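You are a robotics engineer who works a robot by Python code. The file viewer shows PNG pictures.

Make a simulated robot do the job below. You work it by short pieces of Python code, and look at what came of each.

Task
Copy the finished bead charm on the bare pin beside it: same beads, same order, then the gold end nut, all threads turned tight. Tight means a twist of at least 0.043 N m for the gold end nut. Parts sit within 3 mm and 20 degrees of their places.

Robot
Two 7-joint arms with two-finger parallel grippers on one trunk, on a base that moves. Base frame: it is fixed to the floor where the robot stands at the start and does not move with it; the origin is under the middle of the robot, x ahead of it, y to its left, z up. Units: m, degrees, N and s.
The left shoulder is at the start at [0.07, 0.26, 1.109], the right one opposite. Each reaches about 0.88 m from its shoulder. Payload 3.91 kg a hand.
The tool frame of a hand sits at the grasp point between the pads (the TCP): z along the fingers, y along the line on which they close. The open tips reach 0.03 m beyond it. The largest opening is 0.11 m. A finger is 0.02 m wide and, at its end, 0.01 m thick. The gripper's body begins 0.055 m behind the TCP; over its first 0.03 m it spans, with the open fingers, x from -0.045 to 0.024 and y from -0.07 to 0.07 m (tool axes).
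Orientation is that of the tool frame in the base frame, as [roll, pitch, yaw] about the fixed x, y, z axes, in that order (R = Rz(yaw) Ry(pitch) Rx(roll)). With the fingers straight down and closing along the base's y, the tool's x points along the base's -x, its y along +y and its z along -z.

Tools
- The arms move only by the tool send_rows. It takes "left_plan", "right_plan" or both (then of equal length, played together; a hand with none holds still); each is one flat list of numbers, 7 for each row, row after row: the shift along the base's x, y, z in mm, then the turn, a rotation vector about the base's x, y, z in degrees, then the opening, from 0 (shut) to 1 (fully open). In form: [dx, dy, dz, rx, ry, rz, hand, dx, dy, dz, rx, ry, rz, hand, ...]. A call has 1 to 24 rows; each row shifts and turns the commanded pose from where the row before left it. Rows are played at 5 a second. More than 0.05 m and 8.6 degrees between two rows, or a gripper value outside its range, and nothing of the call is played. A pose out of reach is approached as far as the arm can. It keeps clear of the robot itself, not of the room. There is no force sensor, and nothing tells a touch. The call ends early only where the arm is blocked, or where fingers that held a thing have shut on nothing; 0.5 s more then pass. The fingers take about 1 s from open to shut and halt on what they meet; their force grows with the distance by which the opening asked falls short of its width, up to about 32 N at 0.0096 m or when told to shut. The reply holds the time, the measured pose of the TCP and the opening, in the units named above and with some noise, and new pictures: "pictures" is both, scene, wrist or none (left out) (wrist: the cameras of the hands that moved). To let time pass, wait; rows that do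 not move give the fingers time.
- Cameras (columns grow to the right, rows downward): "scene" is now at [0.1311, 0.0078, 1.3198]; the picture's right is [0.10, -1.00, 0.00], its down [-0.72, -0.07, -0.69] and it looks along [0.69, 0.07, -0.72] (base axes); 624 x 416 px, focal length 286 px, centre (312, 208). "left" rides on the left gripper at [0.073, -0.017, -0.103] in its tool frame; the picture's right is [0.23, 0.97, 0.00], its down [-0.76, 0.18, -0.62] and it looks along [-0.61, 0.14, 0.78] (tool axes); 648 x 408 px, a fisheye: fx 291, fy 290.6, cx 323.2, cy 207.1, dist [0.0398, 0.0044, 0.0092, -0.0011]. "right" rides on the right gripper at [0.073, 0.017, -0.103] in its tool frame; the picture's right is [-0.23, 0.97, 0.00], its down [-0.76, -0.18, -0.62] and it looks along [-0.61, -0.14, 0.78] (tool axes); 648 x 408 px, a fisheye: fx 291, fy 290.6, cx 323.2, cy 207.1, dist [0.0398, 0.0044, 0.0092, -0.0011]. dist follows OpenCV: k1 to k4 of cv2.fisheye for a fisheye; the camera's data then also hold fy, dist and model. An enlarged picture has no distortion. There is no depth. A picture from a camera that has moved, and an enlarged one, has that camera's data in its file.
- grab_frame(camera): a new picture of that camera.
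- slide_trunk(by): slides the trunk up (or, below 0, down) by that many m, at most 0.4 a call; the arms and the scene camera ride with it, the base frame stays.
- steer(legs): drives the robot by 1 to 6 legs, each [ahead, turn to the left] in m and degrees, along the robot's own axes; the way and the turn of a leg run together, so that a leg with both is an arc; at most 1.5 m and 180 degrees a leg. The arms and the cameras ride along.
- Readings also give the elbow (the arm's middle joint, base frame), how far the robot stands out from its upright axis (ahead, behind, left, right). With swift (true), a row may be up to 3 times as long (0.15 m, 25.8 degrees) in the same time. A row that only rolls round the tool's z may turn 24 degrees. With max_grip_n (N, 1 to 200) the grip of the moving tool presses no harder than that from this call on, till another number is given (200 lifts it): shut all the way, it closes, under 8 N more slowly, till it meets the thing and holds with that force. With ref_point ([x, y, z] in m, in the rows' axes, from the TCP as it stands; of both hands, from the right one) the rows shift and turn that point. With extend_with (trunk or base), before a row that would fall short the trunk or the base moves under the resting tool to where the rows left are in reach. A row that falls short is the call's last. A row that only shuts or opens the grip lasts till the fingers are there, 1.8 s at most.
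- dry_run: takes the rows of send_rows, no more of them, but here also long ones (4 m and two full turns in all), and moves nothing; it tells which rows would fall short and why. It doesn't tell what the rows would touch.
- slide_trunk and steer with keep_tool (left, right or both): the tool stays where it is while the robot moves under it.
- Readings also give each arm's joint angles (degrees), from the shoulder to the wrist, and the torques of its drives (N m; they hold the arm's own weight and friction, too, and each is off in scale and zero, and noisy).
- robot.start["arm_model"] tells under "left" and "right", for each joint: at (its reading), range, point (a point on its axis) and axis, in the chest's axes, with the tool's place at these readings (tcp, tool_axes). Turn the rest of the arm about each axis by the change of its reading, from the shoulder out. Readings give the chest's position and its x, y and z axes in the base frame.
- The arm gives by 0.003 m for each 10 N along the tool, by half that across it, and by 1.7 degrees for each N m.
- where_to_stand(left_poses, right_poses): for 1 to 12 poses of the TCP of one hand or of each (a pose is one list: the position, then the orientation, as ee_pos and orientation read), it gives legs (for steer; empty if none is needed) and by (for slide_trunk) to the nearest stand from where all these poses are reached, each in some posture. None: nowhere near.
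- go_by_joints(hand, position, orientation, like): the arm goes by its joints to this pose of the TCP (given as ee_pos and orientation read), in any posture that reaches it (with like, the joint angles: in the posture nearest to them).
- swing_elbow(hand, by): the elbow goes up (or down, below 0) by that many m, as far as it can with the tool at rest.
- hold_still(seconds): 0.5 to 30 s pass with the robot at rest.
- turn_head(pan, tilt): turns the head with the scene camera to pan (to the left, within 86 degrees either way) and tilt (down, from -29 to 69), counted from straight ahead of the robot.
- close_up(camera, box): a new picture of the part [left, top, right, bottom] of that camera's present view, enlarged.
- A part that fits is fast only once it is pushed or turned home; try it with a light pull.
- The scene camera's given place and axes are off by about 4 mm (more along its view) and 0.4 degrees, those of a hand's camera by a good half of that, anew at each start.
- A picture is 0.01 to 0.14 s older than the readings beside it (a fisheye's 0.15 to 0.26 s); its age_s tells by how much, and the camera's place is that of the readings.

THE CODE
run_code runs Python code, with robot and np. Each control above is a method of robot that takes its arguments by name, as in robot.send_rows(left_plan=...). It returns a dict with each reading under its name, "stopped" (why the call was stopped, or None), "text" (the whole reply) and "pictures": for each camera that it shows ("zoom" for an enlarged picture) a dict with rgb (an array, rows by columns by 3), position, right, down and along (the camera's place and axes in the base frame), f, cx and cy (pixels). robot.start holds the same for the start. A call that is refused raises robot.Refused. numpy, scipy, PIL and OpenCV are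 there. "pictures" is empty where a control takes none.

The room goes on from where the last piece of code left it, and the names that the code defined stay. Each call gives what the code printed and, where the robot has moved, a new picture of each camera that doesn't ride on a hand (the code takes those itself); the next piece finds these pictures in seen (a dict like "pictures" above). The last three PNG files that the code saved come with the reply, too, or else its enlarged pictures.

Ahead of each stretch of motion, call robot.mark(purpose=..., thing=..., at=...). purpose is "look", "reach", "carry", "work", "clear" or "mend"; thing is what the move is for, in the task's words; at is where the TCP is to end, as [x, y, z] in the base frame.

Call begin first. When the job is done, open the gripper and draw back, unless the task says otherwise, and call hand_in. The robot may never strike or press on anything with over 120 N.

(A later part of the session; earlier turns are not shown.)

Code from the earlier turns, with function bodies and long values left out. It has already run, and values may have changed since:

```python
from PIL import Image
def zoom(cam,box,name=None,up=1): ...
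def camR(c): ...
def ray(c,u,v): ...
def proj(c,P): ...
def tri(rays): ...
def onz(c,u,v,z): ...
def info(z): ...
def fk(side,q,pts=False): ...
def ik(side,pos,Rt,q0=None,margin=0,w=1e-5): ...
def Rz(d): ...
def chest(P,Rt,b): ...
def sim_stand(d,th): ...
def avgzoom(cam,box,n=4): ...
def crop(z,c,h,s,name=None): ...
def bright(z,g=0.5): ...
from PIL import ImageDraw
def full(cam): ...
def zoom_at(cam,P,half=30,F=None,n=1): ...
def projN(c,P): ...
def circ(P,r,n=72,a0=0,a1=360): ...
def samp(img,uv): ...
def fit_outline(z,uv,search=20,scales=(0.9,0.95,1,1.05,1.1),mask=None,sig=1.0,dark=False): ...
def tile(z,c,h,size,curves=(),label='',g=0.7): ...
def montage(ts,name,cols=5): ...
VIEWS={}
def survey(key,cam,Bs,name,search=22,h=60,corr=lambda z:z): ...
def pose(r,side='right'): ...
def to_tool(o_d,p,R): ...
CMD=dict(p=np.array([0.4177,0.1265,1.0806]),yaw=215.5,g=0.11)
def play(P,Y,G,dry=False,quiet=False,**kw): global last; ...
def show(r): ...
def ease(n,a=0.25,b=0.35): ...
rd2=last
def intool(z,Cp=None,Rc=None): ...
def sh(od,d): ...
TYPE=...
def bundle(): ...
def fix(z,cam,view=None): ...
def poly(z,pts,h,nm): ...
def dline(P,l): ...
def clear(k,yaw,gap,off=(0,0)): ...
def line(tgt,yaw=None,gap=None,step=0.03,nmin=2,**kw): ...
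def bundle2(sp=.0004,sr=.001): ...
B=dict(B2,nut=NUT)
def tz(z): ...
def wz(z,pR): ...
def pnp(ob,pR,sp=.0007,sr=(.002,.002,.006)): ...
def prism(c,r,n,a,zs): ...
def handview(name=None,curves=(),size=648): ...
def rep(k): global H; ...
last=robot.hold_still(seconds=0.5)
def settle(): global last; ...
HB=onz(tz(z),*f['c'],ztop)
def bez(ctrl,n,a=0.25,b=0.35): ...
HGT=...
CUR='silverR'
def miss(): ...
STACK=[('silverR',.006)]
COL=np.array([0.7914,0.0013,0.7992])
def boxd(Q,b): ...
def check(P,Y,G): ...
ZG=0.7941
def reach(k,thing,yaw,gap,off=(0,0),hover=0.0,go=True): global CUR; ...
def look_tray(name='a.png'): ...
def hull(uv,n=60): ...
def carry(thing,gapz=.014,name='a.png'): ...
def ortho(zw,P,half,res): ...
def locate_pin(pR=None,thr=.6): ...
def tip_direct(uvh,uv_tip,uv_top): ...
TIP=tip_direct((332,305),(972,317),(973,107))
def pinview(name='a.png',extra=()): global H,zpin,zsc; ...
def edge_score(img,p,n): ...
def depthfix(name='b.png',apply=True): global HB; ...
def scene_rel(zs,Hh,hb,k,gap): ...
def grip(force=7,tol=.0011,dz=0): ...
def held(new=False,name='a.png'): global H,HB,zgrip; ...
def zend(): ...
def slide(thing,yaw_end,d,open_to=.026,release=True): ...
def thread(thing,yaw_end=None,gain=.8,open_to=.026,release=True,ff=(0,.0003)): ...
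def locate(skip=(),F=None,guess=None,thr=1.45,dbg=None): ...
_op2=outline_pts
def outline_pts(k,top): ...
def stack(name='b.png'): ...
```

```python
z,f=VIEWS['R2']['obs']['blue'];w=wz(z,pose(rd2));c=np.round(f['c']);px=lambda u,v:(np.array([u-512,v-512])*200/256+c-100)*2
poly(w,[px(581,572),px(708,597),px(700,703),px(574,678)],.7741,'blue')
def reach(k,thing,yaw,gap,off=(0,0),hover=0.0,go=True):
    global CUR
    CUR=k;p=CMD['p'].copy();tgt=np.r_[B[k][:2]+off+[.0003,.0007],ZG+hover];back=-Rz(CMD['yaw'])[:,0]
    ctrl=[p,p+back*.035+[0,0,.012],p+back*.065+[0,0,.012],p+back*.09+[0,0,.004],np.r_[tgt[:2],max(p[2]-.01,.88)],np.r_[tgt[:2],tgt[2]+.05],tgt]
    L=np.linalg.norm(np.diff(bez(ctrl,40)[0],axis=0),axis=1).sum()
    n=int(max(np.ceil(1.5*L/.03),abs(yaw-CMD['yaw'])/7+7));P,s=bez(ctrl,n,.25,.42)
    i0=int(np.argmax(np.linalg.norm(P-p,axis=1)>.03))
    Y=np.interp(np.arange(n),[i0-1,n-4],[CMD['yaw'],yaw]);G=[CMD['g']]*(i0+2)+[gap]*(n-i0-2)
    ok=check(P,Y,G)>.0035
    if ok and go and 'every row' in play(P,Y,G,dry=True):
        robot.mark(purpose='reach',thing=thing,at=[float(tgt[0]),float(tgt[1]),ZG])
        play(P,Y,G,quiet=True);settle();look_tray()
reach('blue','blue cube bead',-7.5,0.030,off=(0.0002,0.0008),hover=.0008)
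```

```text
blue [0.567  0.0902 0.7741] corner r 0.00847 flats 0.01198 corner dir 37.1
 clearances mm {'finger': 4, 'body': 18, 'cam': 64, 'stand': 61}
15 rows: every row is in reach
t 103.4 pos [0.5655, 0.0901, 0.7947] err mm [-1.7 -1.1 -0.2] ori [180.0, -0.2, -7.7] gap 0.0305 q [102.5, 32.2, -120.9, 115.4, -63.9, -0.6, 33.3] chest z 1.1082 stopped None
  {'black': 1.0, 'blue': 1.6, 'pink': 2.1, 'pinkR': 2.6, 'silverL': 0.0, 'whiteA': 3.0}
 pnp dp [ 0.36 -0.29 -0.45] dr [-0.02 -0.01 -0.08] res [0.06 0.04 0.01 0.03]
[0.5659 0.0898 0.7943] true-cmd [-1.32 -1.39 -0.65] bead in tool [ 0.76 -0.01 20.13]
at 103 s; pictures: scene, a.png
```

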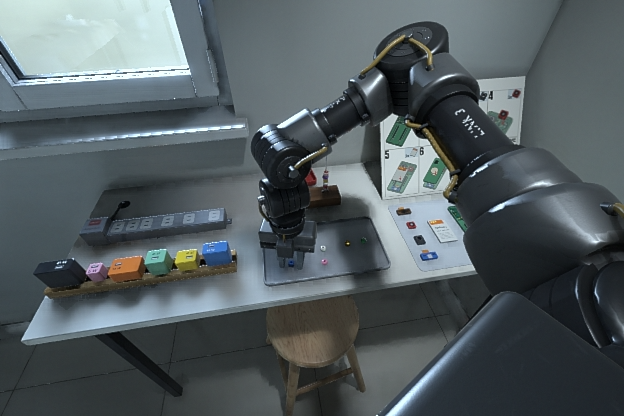

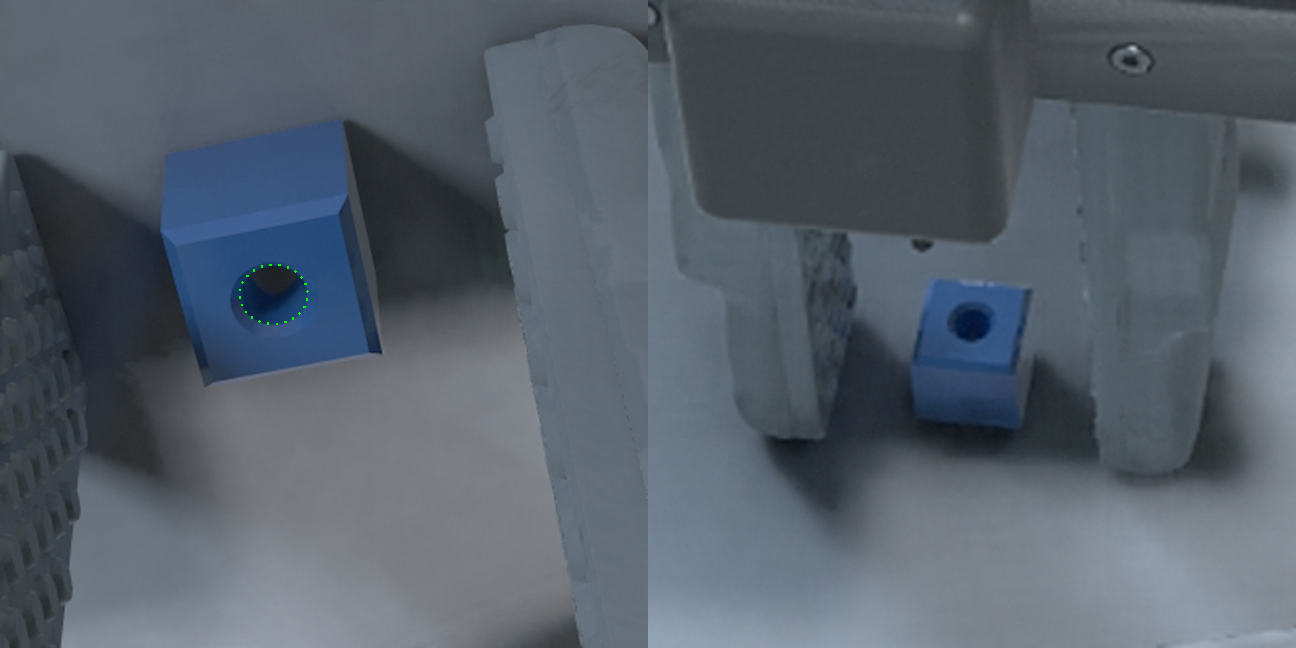

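```python
grip()
BIAS=np.array([.0003,.0018,-0.0004])
if abs(last['right_finger_gap']-.0118)<.001 and abs(HB[1])<.0006:
    carry('blue cube bead',gapz=.005);depthfix();d=miss()
```

```text
t 105.7 pos [0.566, 0.0903, 0.7947] err mm [-1.2 -0.9 -0.2] ori [180.0, -0.2, -7.7] gap 0.012 q [102.5, 32.2, -120.9, 115.2, -63.9, -0.5, 33.2] chest z 1.1082 stopped None
  {'black': 1.0, 'pink': 2.1, 'pinkR': 2.6, 'silverL': 0.0, 'whiteA': 2.9}
 pnp dp [ 0.37 -0.27 -0.3 ] dr [ 0.   0.  -0.1] res [0.02 0.02 0.02]
 true-cmd [-0.81 -1.17 -0.5 ] old top in tool [ 0.29  0.29 19.8 ]
 top centre in tool [ 0.56 -0.05 19.8 ] hole shift px [-1.7 -3.2] score 0.79
 clearances mm {'finger': 6, 'body': 88, 'cam': 92, 'stand': 133}
18 rows: every row is in reach
t 110.2 pos [0.7907, 0.0034, 0.953] err mm [-0.5 -0.2  0.5] ori [-179.8, -0.1, -7.1] gap 0.012 q [121.1, 35.9, -136.4, 72.1, -71.9, 31.6, -16.3] chest z 1.1086 stopped None
 top centre in tool [ 0.58 -0.06 19.8 ] hole shift px [-0.2  0. ] score 0.98
 ncc [0.93, 0.97, 0.98, 0.97, 0.97, 0.99, 0.95, 0.98]
 pnp dp [ 0.26 -1.31  0.03] dr [-0.16  0.12 -0.18] res [0.07 0.04 0.03 0.03 0.06 0.07 0.02 0.07]
 true-cmd [-0.21 -1.5   0.51]
 tip - bead bottom (world, mm) [-0.11 -0.32 -5.11]
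 scene off [ 2.32 -2.9 ] depth shift mm 0.12
 HB [ 0.52 -0.07 19.9 ]
 tip - bead bottom (world, mm) [-0.05 -0.34 -5.  ]
at 110 s; pictures: scene, c.png, a.png, b.png
```

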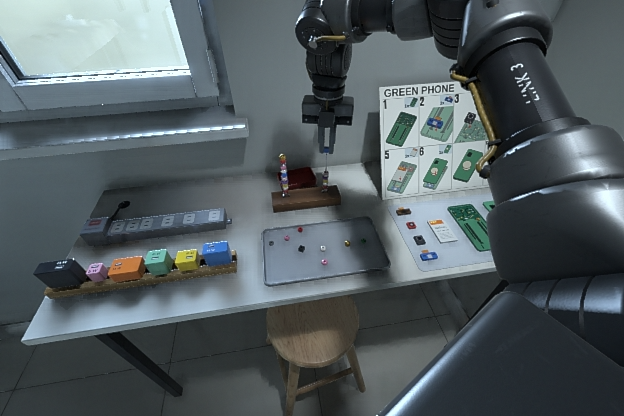

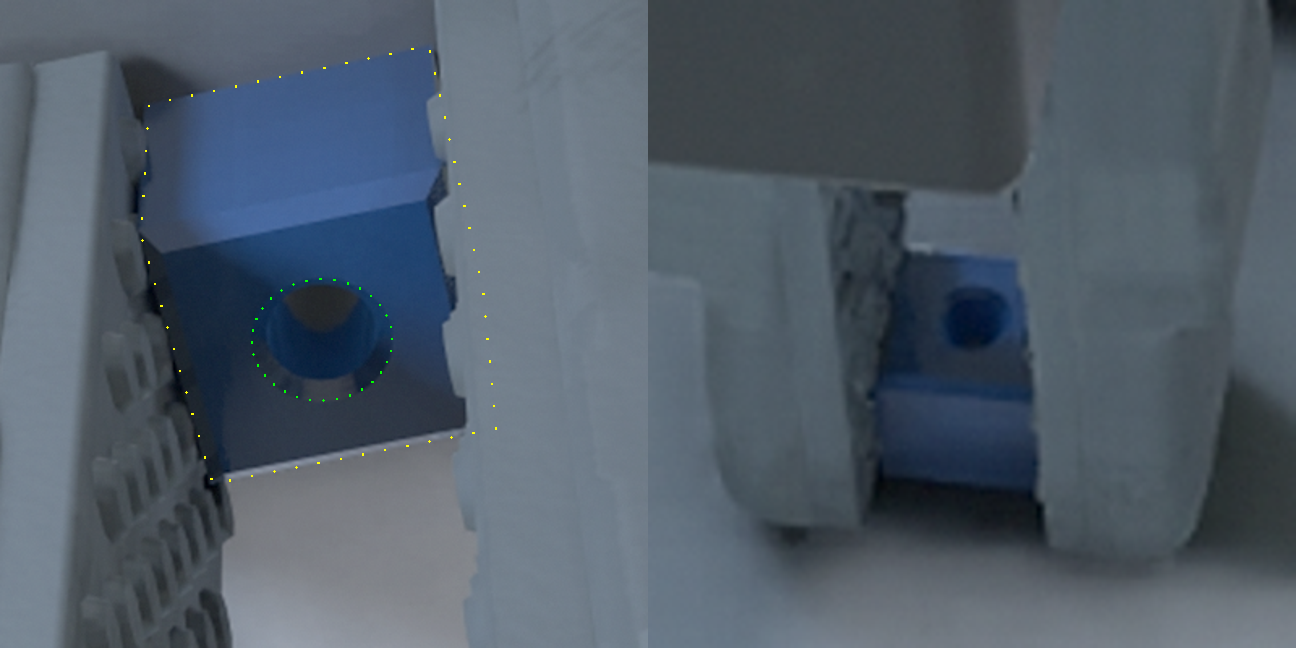

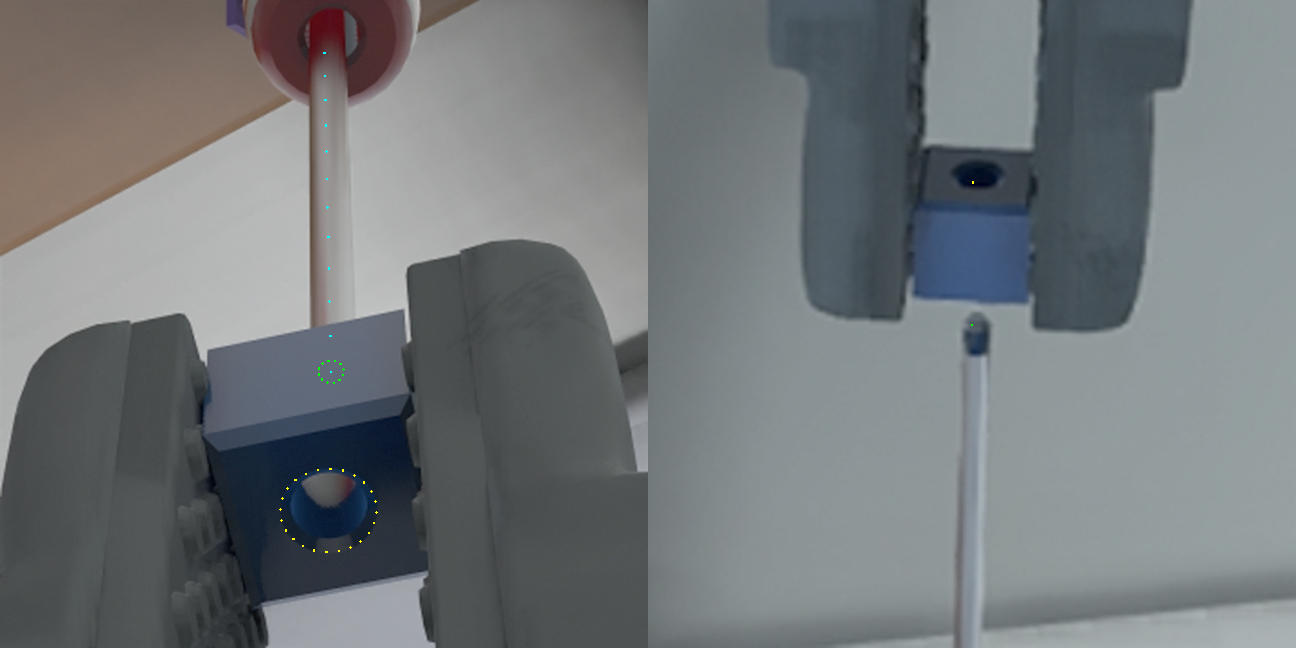

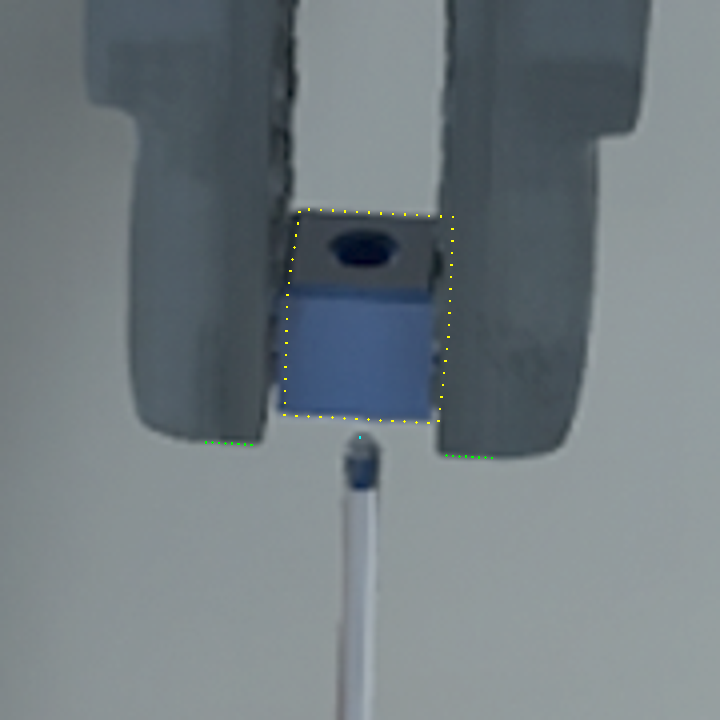

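```python
thread('blue cube bead',yaw_end=8.8,open_to=.030,ff=(0,.0003))
```

```text
t 111.8 pos [0.7884, 0.0019, 0.9439] err mm [-2.7 -1.7  0.2] ori [-179.8, -0.1, -7.1] gap 0.012 q [120.3, 36.5, -136.0, 72.9, -71.1, 30.5, -15.6] chest z 1.1086 stopped None
 top centre in tool [ 0.55 -0.07 19.9 ] hole shift px [-0.  -0.1] score 0.98
 ncc [0.93, 0.96, 0.98, 0.97, 0.96, 0.96, 0.94, 0.97]
 pnp dp [ 2.16 -0.75 -0.03] dr [-0.17  0.16 -0.18] res [0.1  0.04 0.08 0.02 0.06 0.02 0.05 0.09]
 true-cmd [-0.57 -2.48  0.15]
 tip - bead bottom (world, mm) [0.34 0.62 4.16]
t 114.4 pos [0.7901, 0.0024, 0.8946] err mm [-1.2 -1.4  1. ] ori [-179.9, 0.2, 8.5] gap 0.0298 q [114.3, 38.0, -133.7, 73.4, -68.2, 26.1, -29.9] chest z 1.1091 stopped None
at 114 s; pictures: scene, a.png, b.png
```

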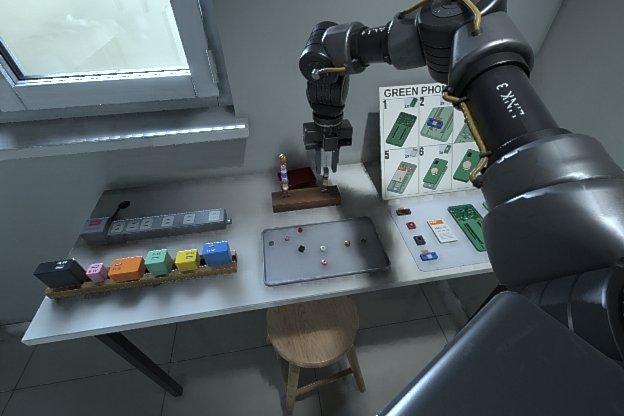

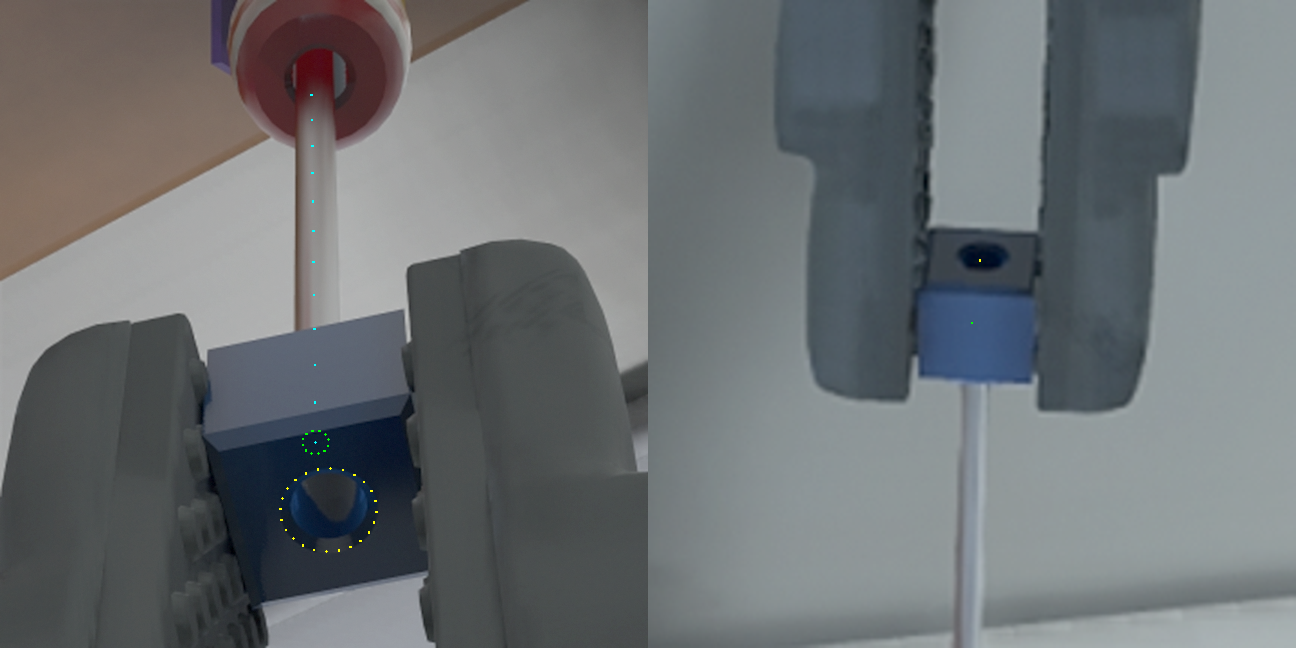

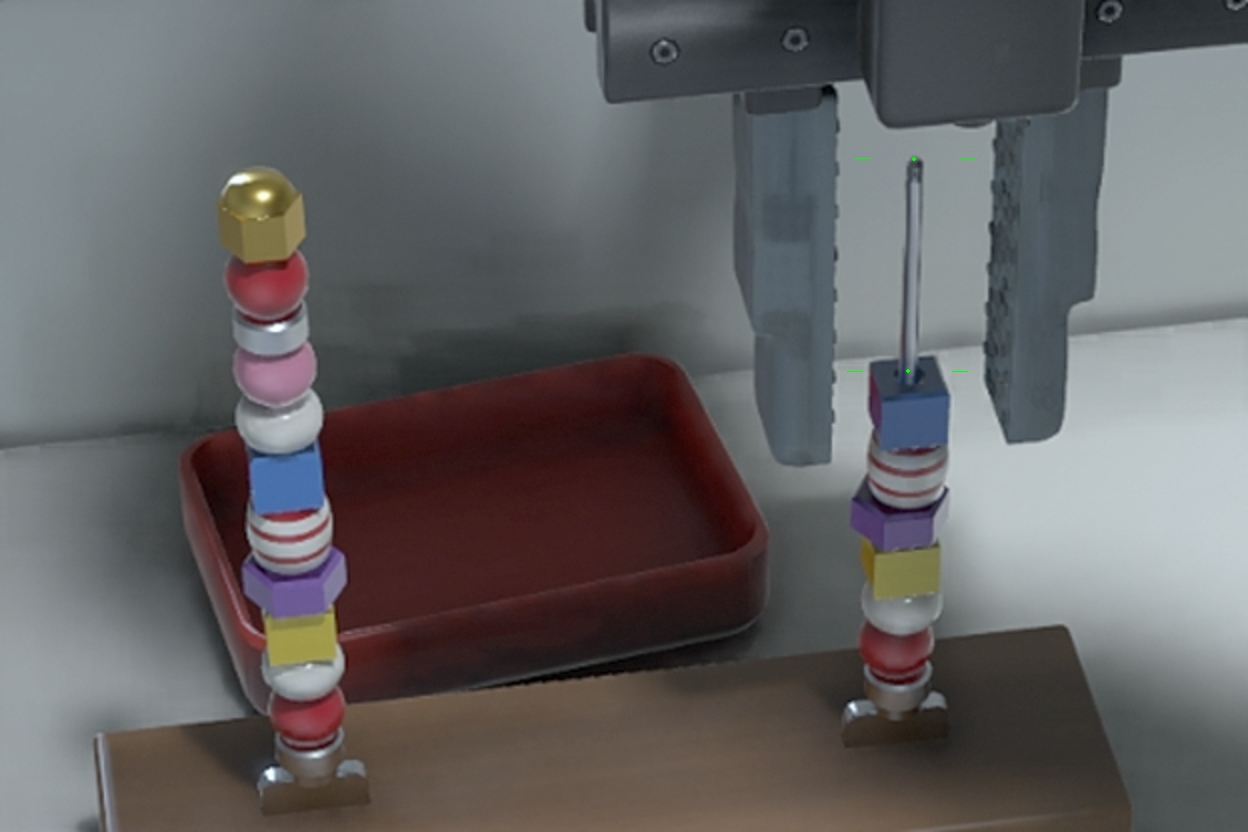

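```python
reach('whiteA','second white bead',-7,0.030,off=(0.0005,0.0009),hover=.0004)
```

```text
clearances mm {'finger': 4, 'body': 31, 'cam': 58, 'stand': 74}
13 rows: every row is in reach
t 118.0 pos [0.6082, 0.0164, 0.7939] err mm [-2.6 -0.4 -0.6] ori [-179.9, -0.1, -7.2] gap 0.0298 q [103.8, 45.0, -122.5, 115.8, -65.4, -0.9, 20.5] chest z 1.1069 stopped None
  {'black': 2.0, 'green': 2.7, 'pink': 2.2, 'pinkR': 2.5, 'redL': 1.8, 'silverL': 0.0, 'whiteA': 1.1}
 pnp dp [ 1.12 -0.28  0.35] dr [-0.05  0.04 -0.09] res [0.05 0.06 0.02 0.06 0.05 0.11]
[0.6093 0.0161 0.7942] true-cmd [-1.5  -0.65 -0.25] bead in tool [ 0.79  0.87 23.1 ]
at 118 s; pictures: scene, a.png
```

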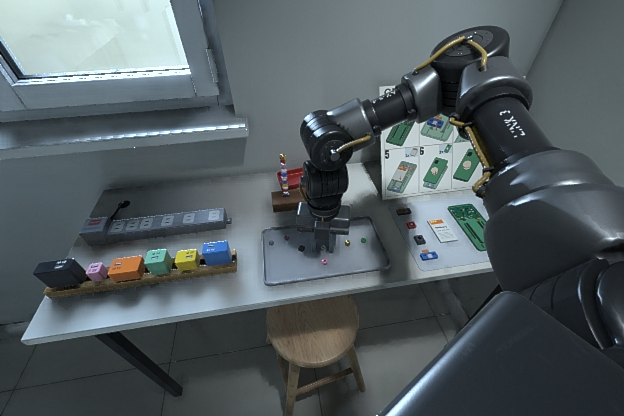

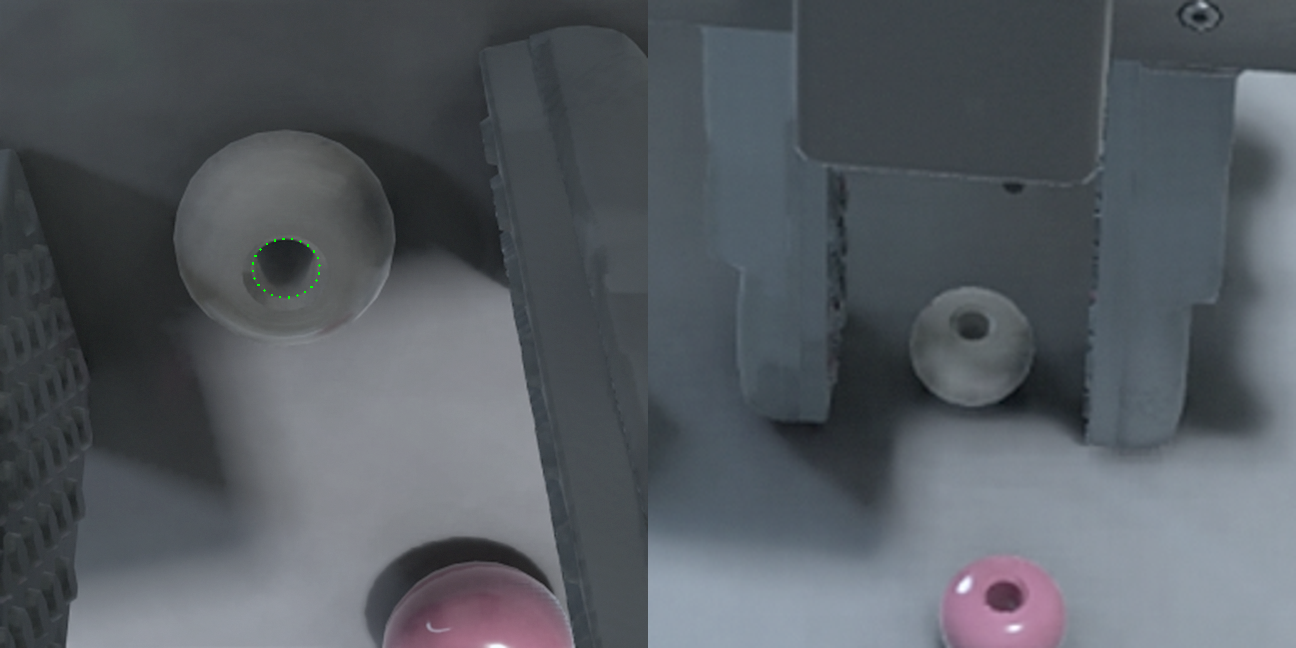

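```python
grip()
if abs(last['right_finger_gap']-.0143)<.0008 and abs(HB[1])<.0006:
    carry('second white bead',gapz=.005);depthfix();d=miss()
```

```text
t 120.0 pos [0.6089, 0.0159, 0.7942] err mm [-1.9 -0.9 -0.3] ori [-179.9, 0.0, -7.2] gap 0.0138 q [103.6, 45.0, -122.5, 115.7, -65.4, -0.9, 20.4] chest z 1.1069 stopped None
  {'black': 2.1, 'green': 2.8, 'pink': 2.2, 'pinkR': 0.3, 'redL': 1.9, 'silverL': 0.0}
 pnp dp [ 0.51  0.22 -0.45] dr [-0.   0.  -0.1] res [0.02 0.01 0.01 0.01]
 true-cmd [-1.41 -0.65 -0.75] old top in tool [ 0.73  0.9  22.15]
 top centre in tool [-0.27 -0.24 22.15] outline shift [-0.2 13.4] score 1.07 hole shift px [-0.9  2. ]
 clearances mm {'finger': 6, 'body': 88, 'cam': 58, 'stand': 132}
16 rows: every row is in reach
t 124.0 pos [0.7914, 0.0029, 0.9507] err mm [-0.6 -0.4 -1.2] ori [-179.9, 0.0, -7.2] gap 0.0138 q [120.6, 36.2, -135.5, 71.9, -72.6, 31.0, -16.8] chest z 1.1095 stopped None
 top centre in tool [-0.21 -0.2  22.15] outline shift [ 0.4 -0.9] score 1.13 hole shift px [-1.1  2.7]
 ncc [0.92, 0.96, 0.98, 0.97, 0.95, 0.98, 0.95, 0.98]
 pnp dp [-0.11 -1.73  1.06] dr [-0.14  0.07 -0.  ] res [0.06 0.03 0.05 0.04 0.02 0.01 0.04 0.05]
 true-cmd [-0.69 -2.14 -0.11]
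 tip - bead bottom (world, mm) [ 0.37  0.41 -4.49]
 scene off [ 0.98 -6.75] depth shift mm -1.06
 HB [ 0.3  -0.09 21.23]
 tip - bead bottom (world, mm) [-0.13  0.58 -5.4 ]
at 124 s; pictures: scene, c.png, a.png, b.png
```

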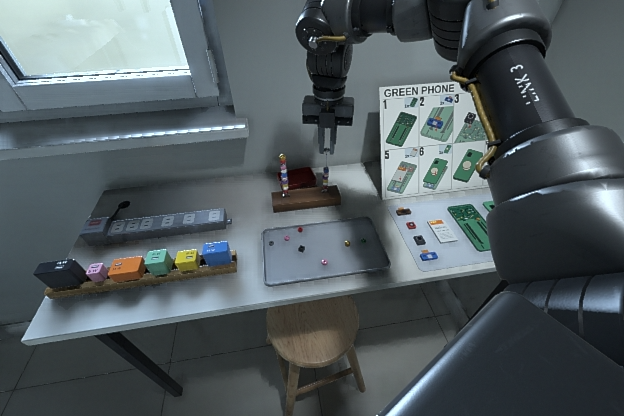

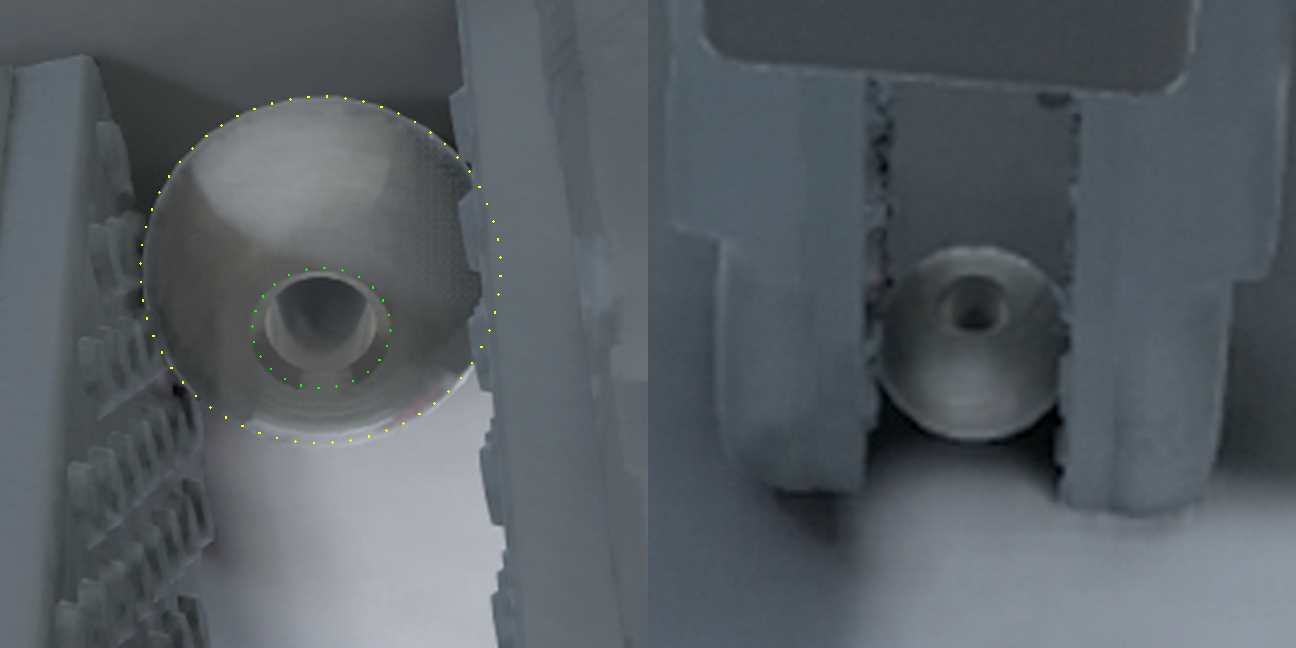

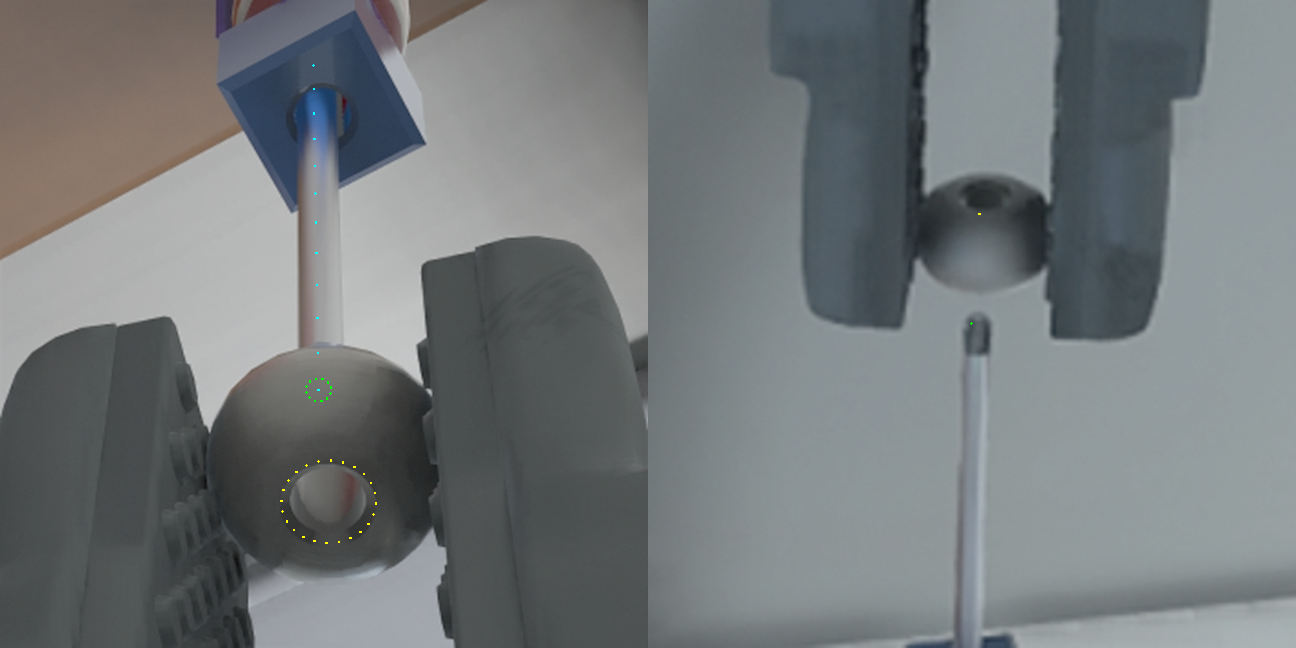

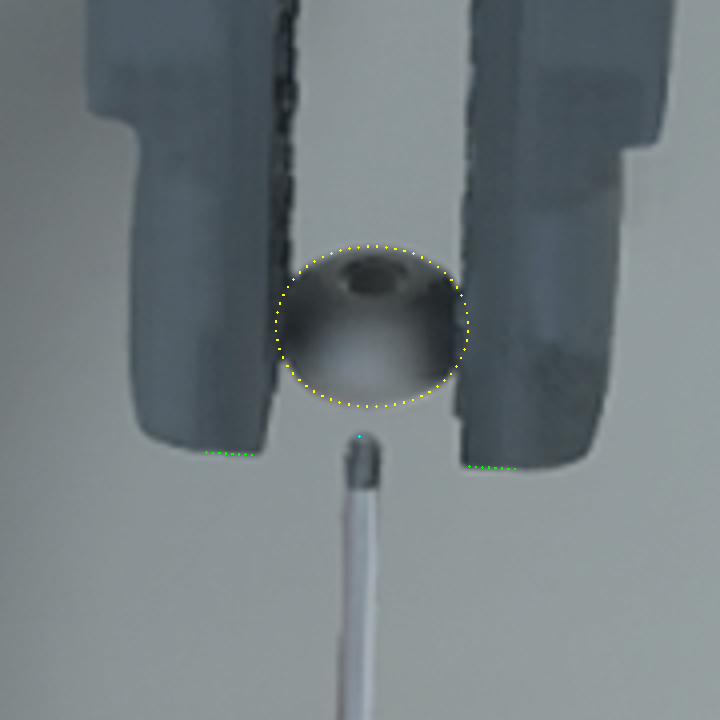

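```python
def zend(): return max(0.877,COL[2]+sum(h for _,h in STACK)+max(HB[2]+HGT[CUR]+.0012,.0302+.0022))
thread('second white bead',open_to=.030,ff=(0,0))
```

```text
t 125.7 pos [0.7904, 0.0011, 0.9432] err mm [-1.5 -2.7  0.5] ori [-179.9, 0.0, -7.2] gap 0.0138 q [119.6, 36.7, -135.2, 72.3, -71.9, 30.1, -16.3] chest z 1.1095 stopped None
 top centre in tool [ 0.16 -0.18 21.23] outline shift [-0.9  2.1] score 1.16 hole shift px [-0.2  0.4]
 ncc [0.91, 0.97, 0.97, 0.96, 0.95, 0.97, 0.94, 0.97]
 pnp dp [ 1.02 -0.05 -1.29] dr [-0.13  0.11 -0.01] res [0.13 0.06 0.11 0.06 0.03 0.01 0.1  0.09]
 true-cmd [-0.46 -2.72 -0.77]
 tip - bead bottom (world, mm) [-0.11  0.58  4.45]
t 127.9 pos [0.7899, 0.0032, 0.9039] err mm [-1.9 -0.9 -0.7] ori [-179.9, 0.0, -7.2] gap 0.0295 q [115.5, 37.7, -134.0, 73.3, -68.8, 26.8, -14.5] chest z 1.1095 stopped None
at 128 s; pictures: scene, a.png, b.png
```

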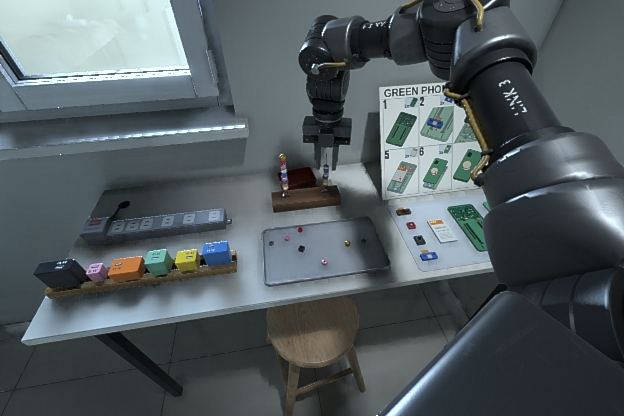

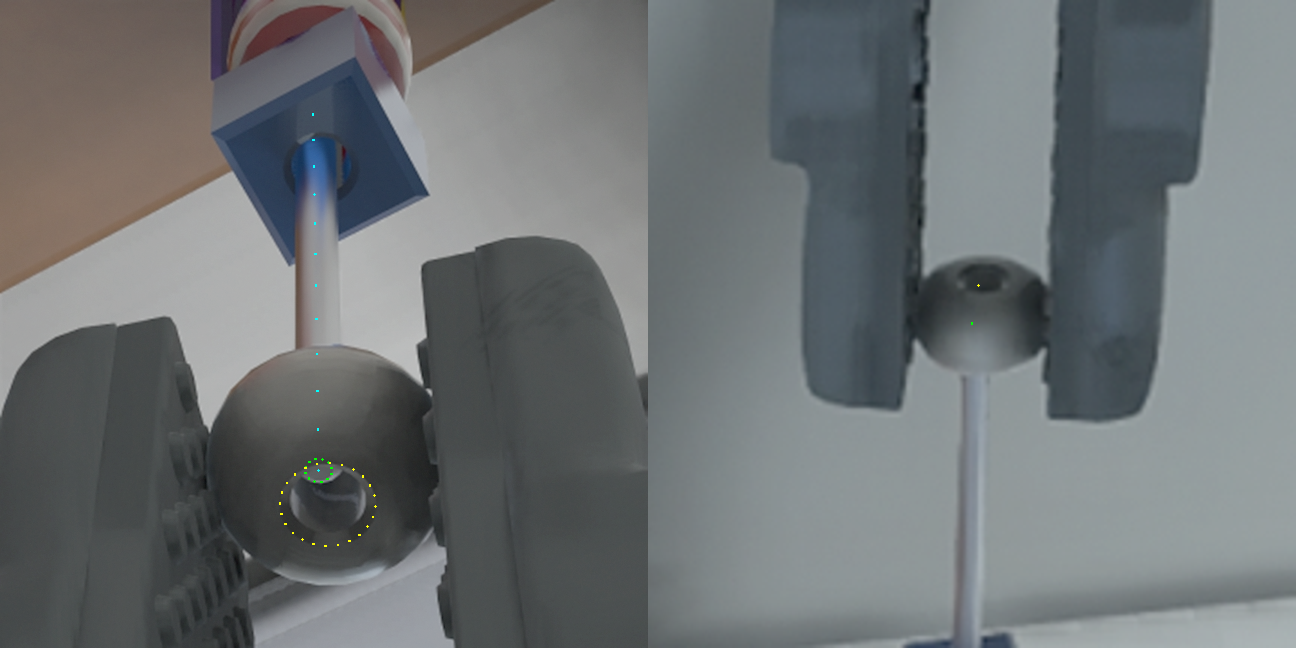

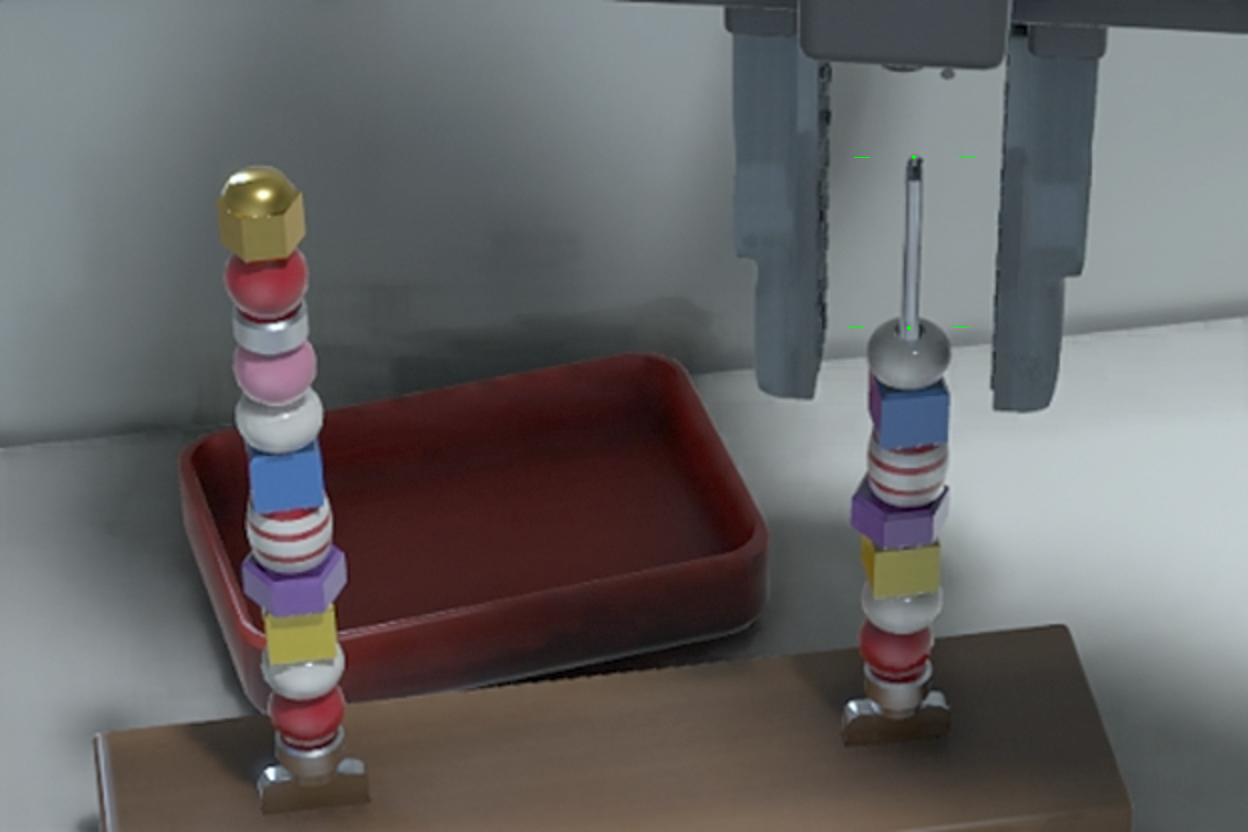

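```python
clear('pink',-10,.025)
reach('pink','round pink bead',-10,0.024,off=(0.0005,0.0005),hover=.0008)
```

```text
pink yaw -10 neighbour 8.6 silverL rims 19.6 34.8 pins [47. 40.]
 clearances mm {'finger': 4, 'body': 42, 'cam': 38, 'stand': 85}
13 rows: every row is in reach
t 131.3 pos [0.6438, 0.1038, 0.7959] err mm [-0.8 -1.1  1. ] ori [-179.9, -0.3, -10.0] gap 0.0258 q [103.0, 31.7, -123.7, 98.2, -62.0, 7.0, 20.6] chest z 1.108 stopped None
  {'black': 2.3, 'pink': 1.1, 'redL': 0.6, 'silverL': 0.0}
 pnp dp [ 0.89 -0.34 -0.3 ] dr [-0.01 -0.   -0.03] res [0.02 0.04]
[0.6447 0.1035 0.7956] true-cmd [ 0.13 -1.46  0.7 ] bead in tool [-1.08 -0.06 21.46]
at 131 s; pictures: scene, a.png
```

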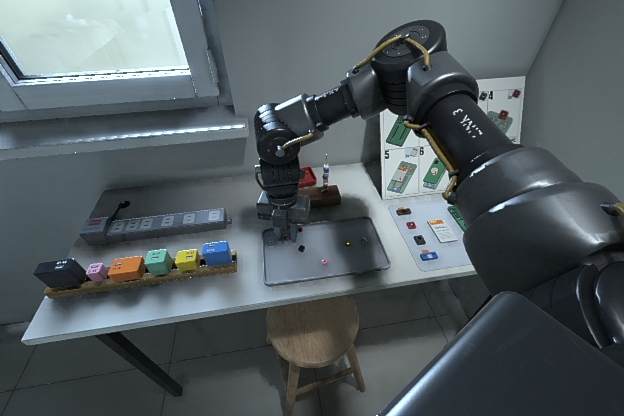

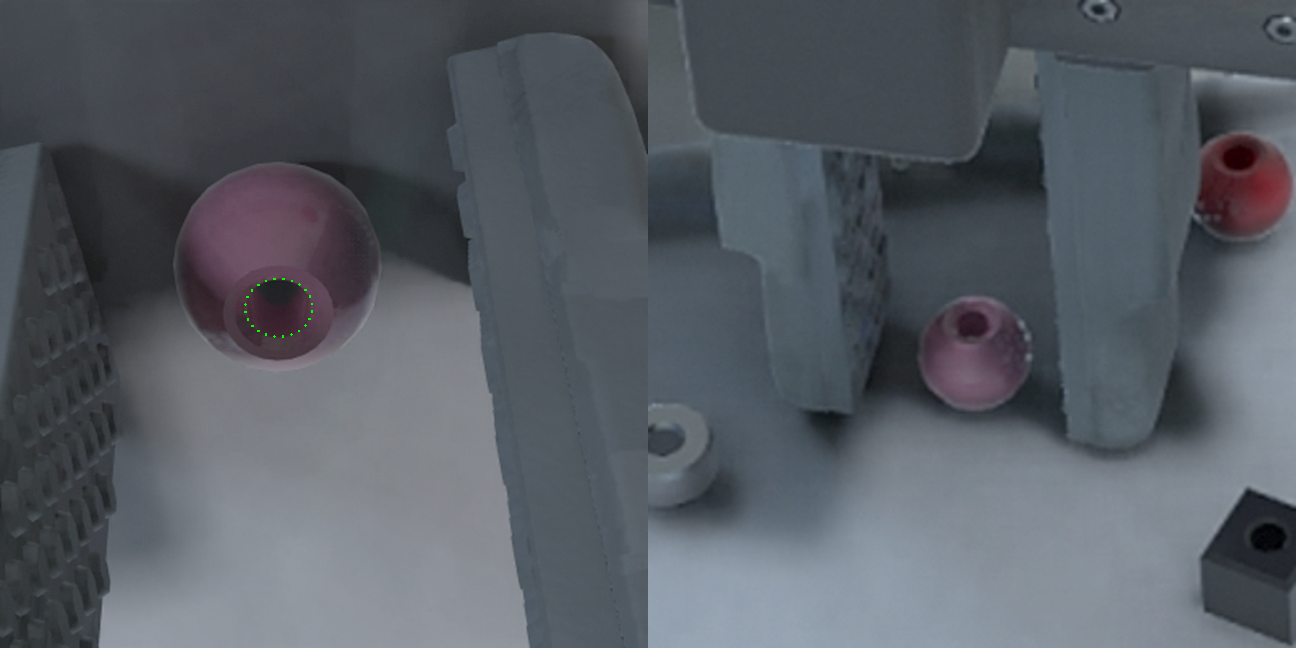

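```python
grip()
BIAS=np.array([.0004,.0020,-0.0002])
if abs(last['right_finger_gap']-.0137)<.0008 and abs(HB[1])<.0006:
    carry('round pink bead',gapz=.005);depthfix();d=miss()
```

```text
t 133.2 pos [0.6435, 0.1042, 0.7961] err mm [-1.1 -0.7  1.2] ori [-179.9, -0.2, -10.0] gap 0.0131 q [103.0, 31.6, -123.6, 98.2, -62.1, 7.1, 20.6] chest z 1.108 stopped None
  {'black': 2.3, 'redL': 0.6, 'silverL': 0.0}
 pnp dp [ 0.59 -0.35 -0.44] dr [ 0.   -0.01  0.14] res [0.02]
 true-cmd [-0.47 -1.07  0.76] old top in tool [-0.38  0.22 21.06]
 top centre in tool [-0.53 -0.1  21.06] outline shift [-1.   2.2] score 1.15 hole shift px [-0.6  0.9]
 clearances mm {'finger': 7, 'body': 84, 'cam': 38, 'stand': 88}
16 rows: every row is in reach
t 137.2 pos [0.7922, 0.001, 0.9537] err mm [-0.2 -2.6 -0.3] ori [179.9, 0.1, -7.1] gap 0.0131 q [120.1, 36.0, -134.6, 70.5, -74.1, 31.0, -18.1] chest z 1.1096 stopped None
 top centre in tool [-0.57 -0.1  21.06] outline shift [0.1 0.5] score 1.22 hole shift px [-0.8  0.2]
 ncc [0.89, 0.96, 0.97, 0.98, 0.97, 0.98, 0.96, 0.97]
 pnp dp [ 0.67 -0.29 -0.3 ] dr [-0.19  0.15 -0.11] res [0.1  0.03 0.03 0.02 0.05 0.04 0.04 0.1 ]
 true-cmd [ 0.52 -2.91 -0.58]
 tip - bead bottom (world, mm) [-0.74  1.05 -4.22]
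 scene off [-0.2  -2.46] depth shift mm 0.26
 HB [-0.69 -0.13 21.28]
 tip - bead bottom (world, mm) [-0.61  1.01 -4.  ]
at 137 s; pictures: scene, c.png, a.png, b.png
```

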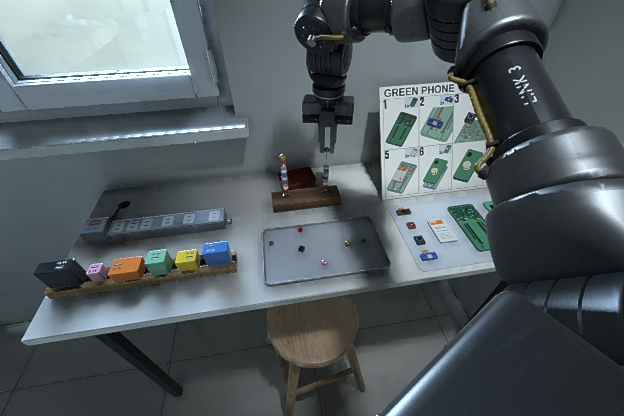

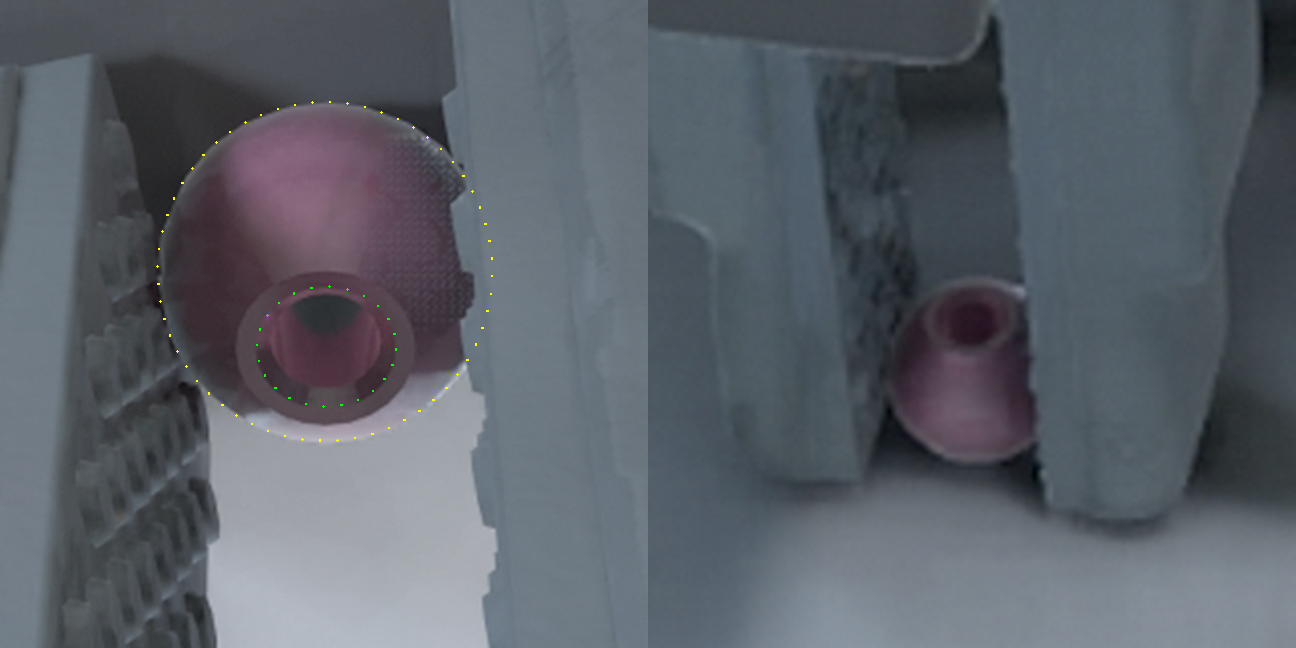

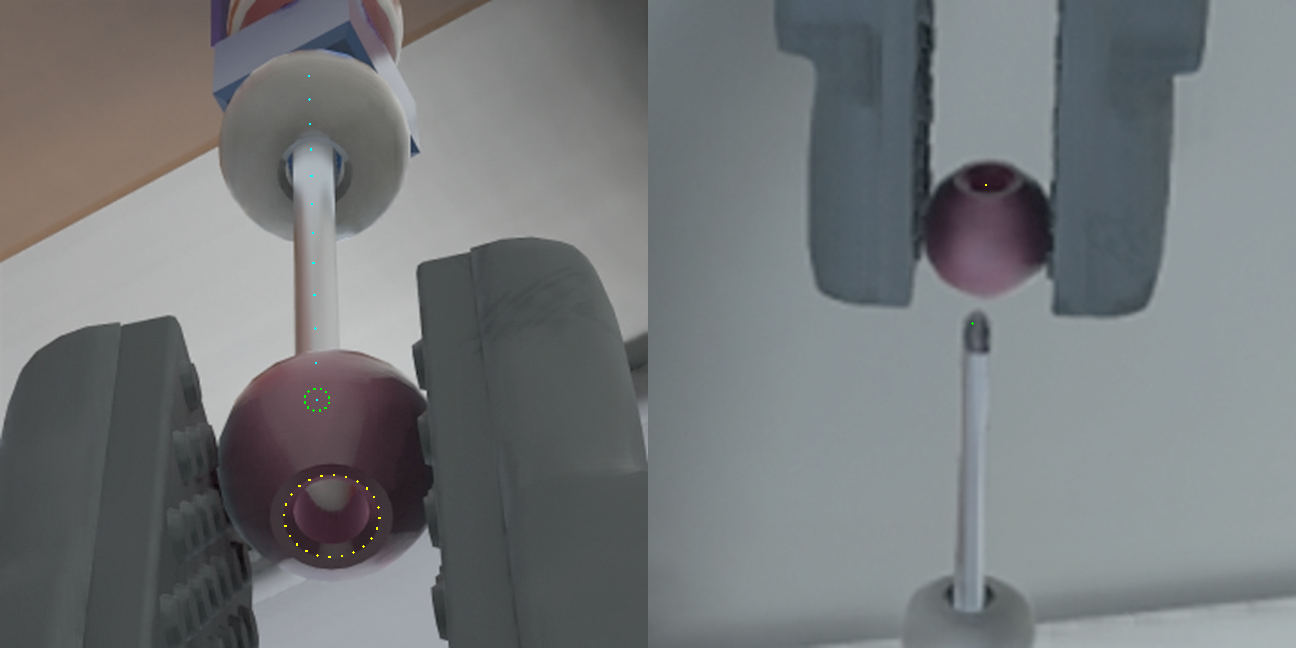

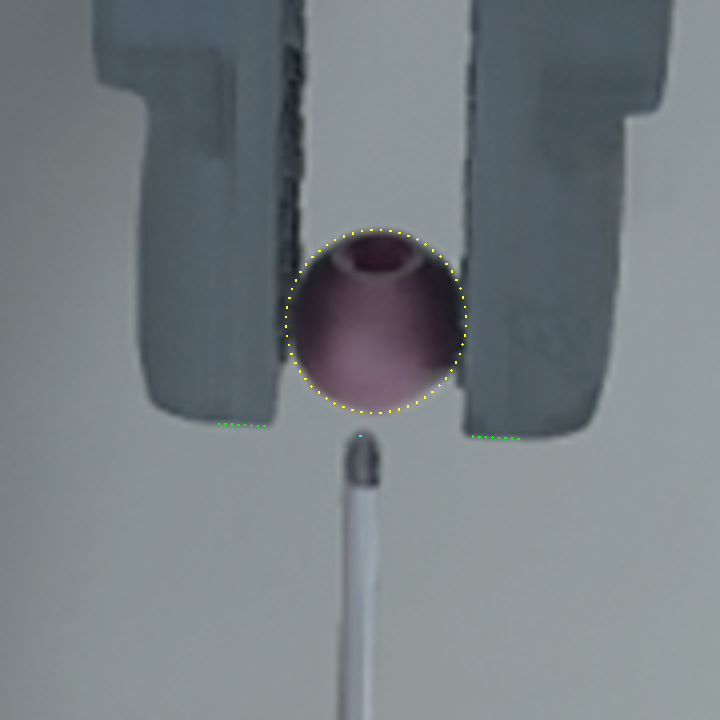

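```python
thread('round pink bead',open_to=.030,ff=(0,0))
```

```text
t 138.8 pos [0.7932, 0.0031, 0.9464] err mm [ 1.3 -1.3  0.2] ori [179.9, 0.1, -7.1] gap 0.0131 q [119.3, 36.2, -134.3, 70.8, -73.5, 30.4, -17.6] chest z 1.1097 stopped None
 top centre in tool [-0.68 -0.12 21.28] outline shift [ 0.1 -0.2] score 1.33 hole shift px [-0.8  0.4]
 ncc [0.89, 0.97, 0.97, 0.97, 0.97, 0.97, 0.94, 0.98]
 pnp dp [-0.65 -1.1   0.13] dr [-0.16  0.13 -0.11] res [0.14 0.04 0.07 0.02 0.06 0.03 0.05 0.09]
 true-cmd [ 0.69 -2.42  0.35]
 tip - bead bottom (world, mm) [-0.31 -0.29  2.87]
t 141.1 pos [0.7915, 0.0021, 0.9162] err mm [-0.2 -2.2  0.5] ori [179.9, 0.1, -7.1] gap 0.0297 q [116.2, 37.4, -133.2, 72.1, -71.1, 27.6, -15.9] chest z 1.1097 stopped None
at 141 s; pictures: scene, a.png, b.png
```

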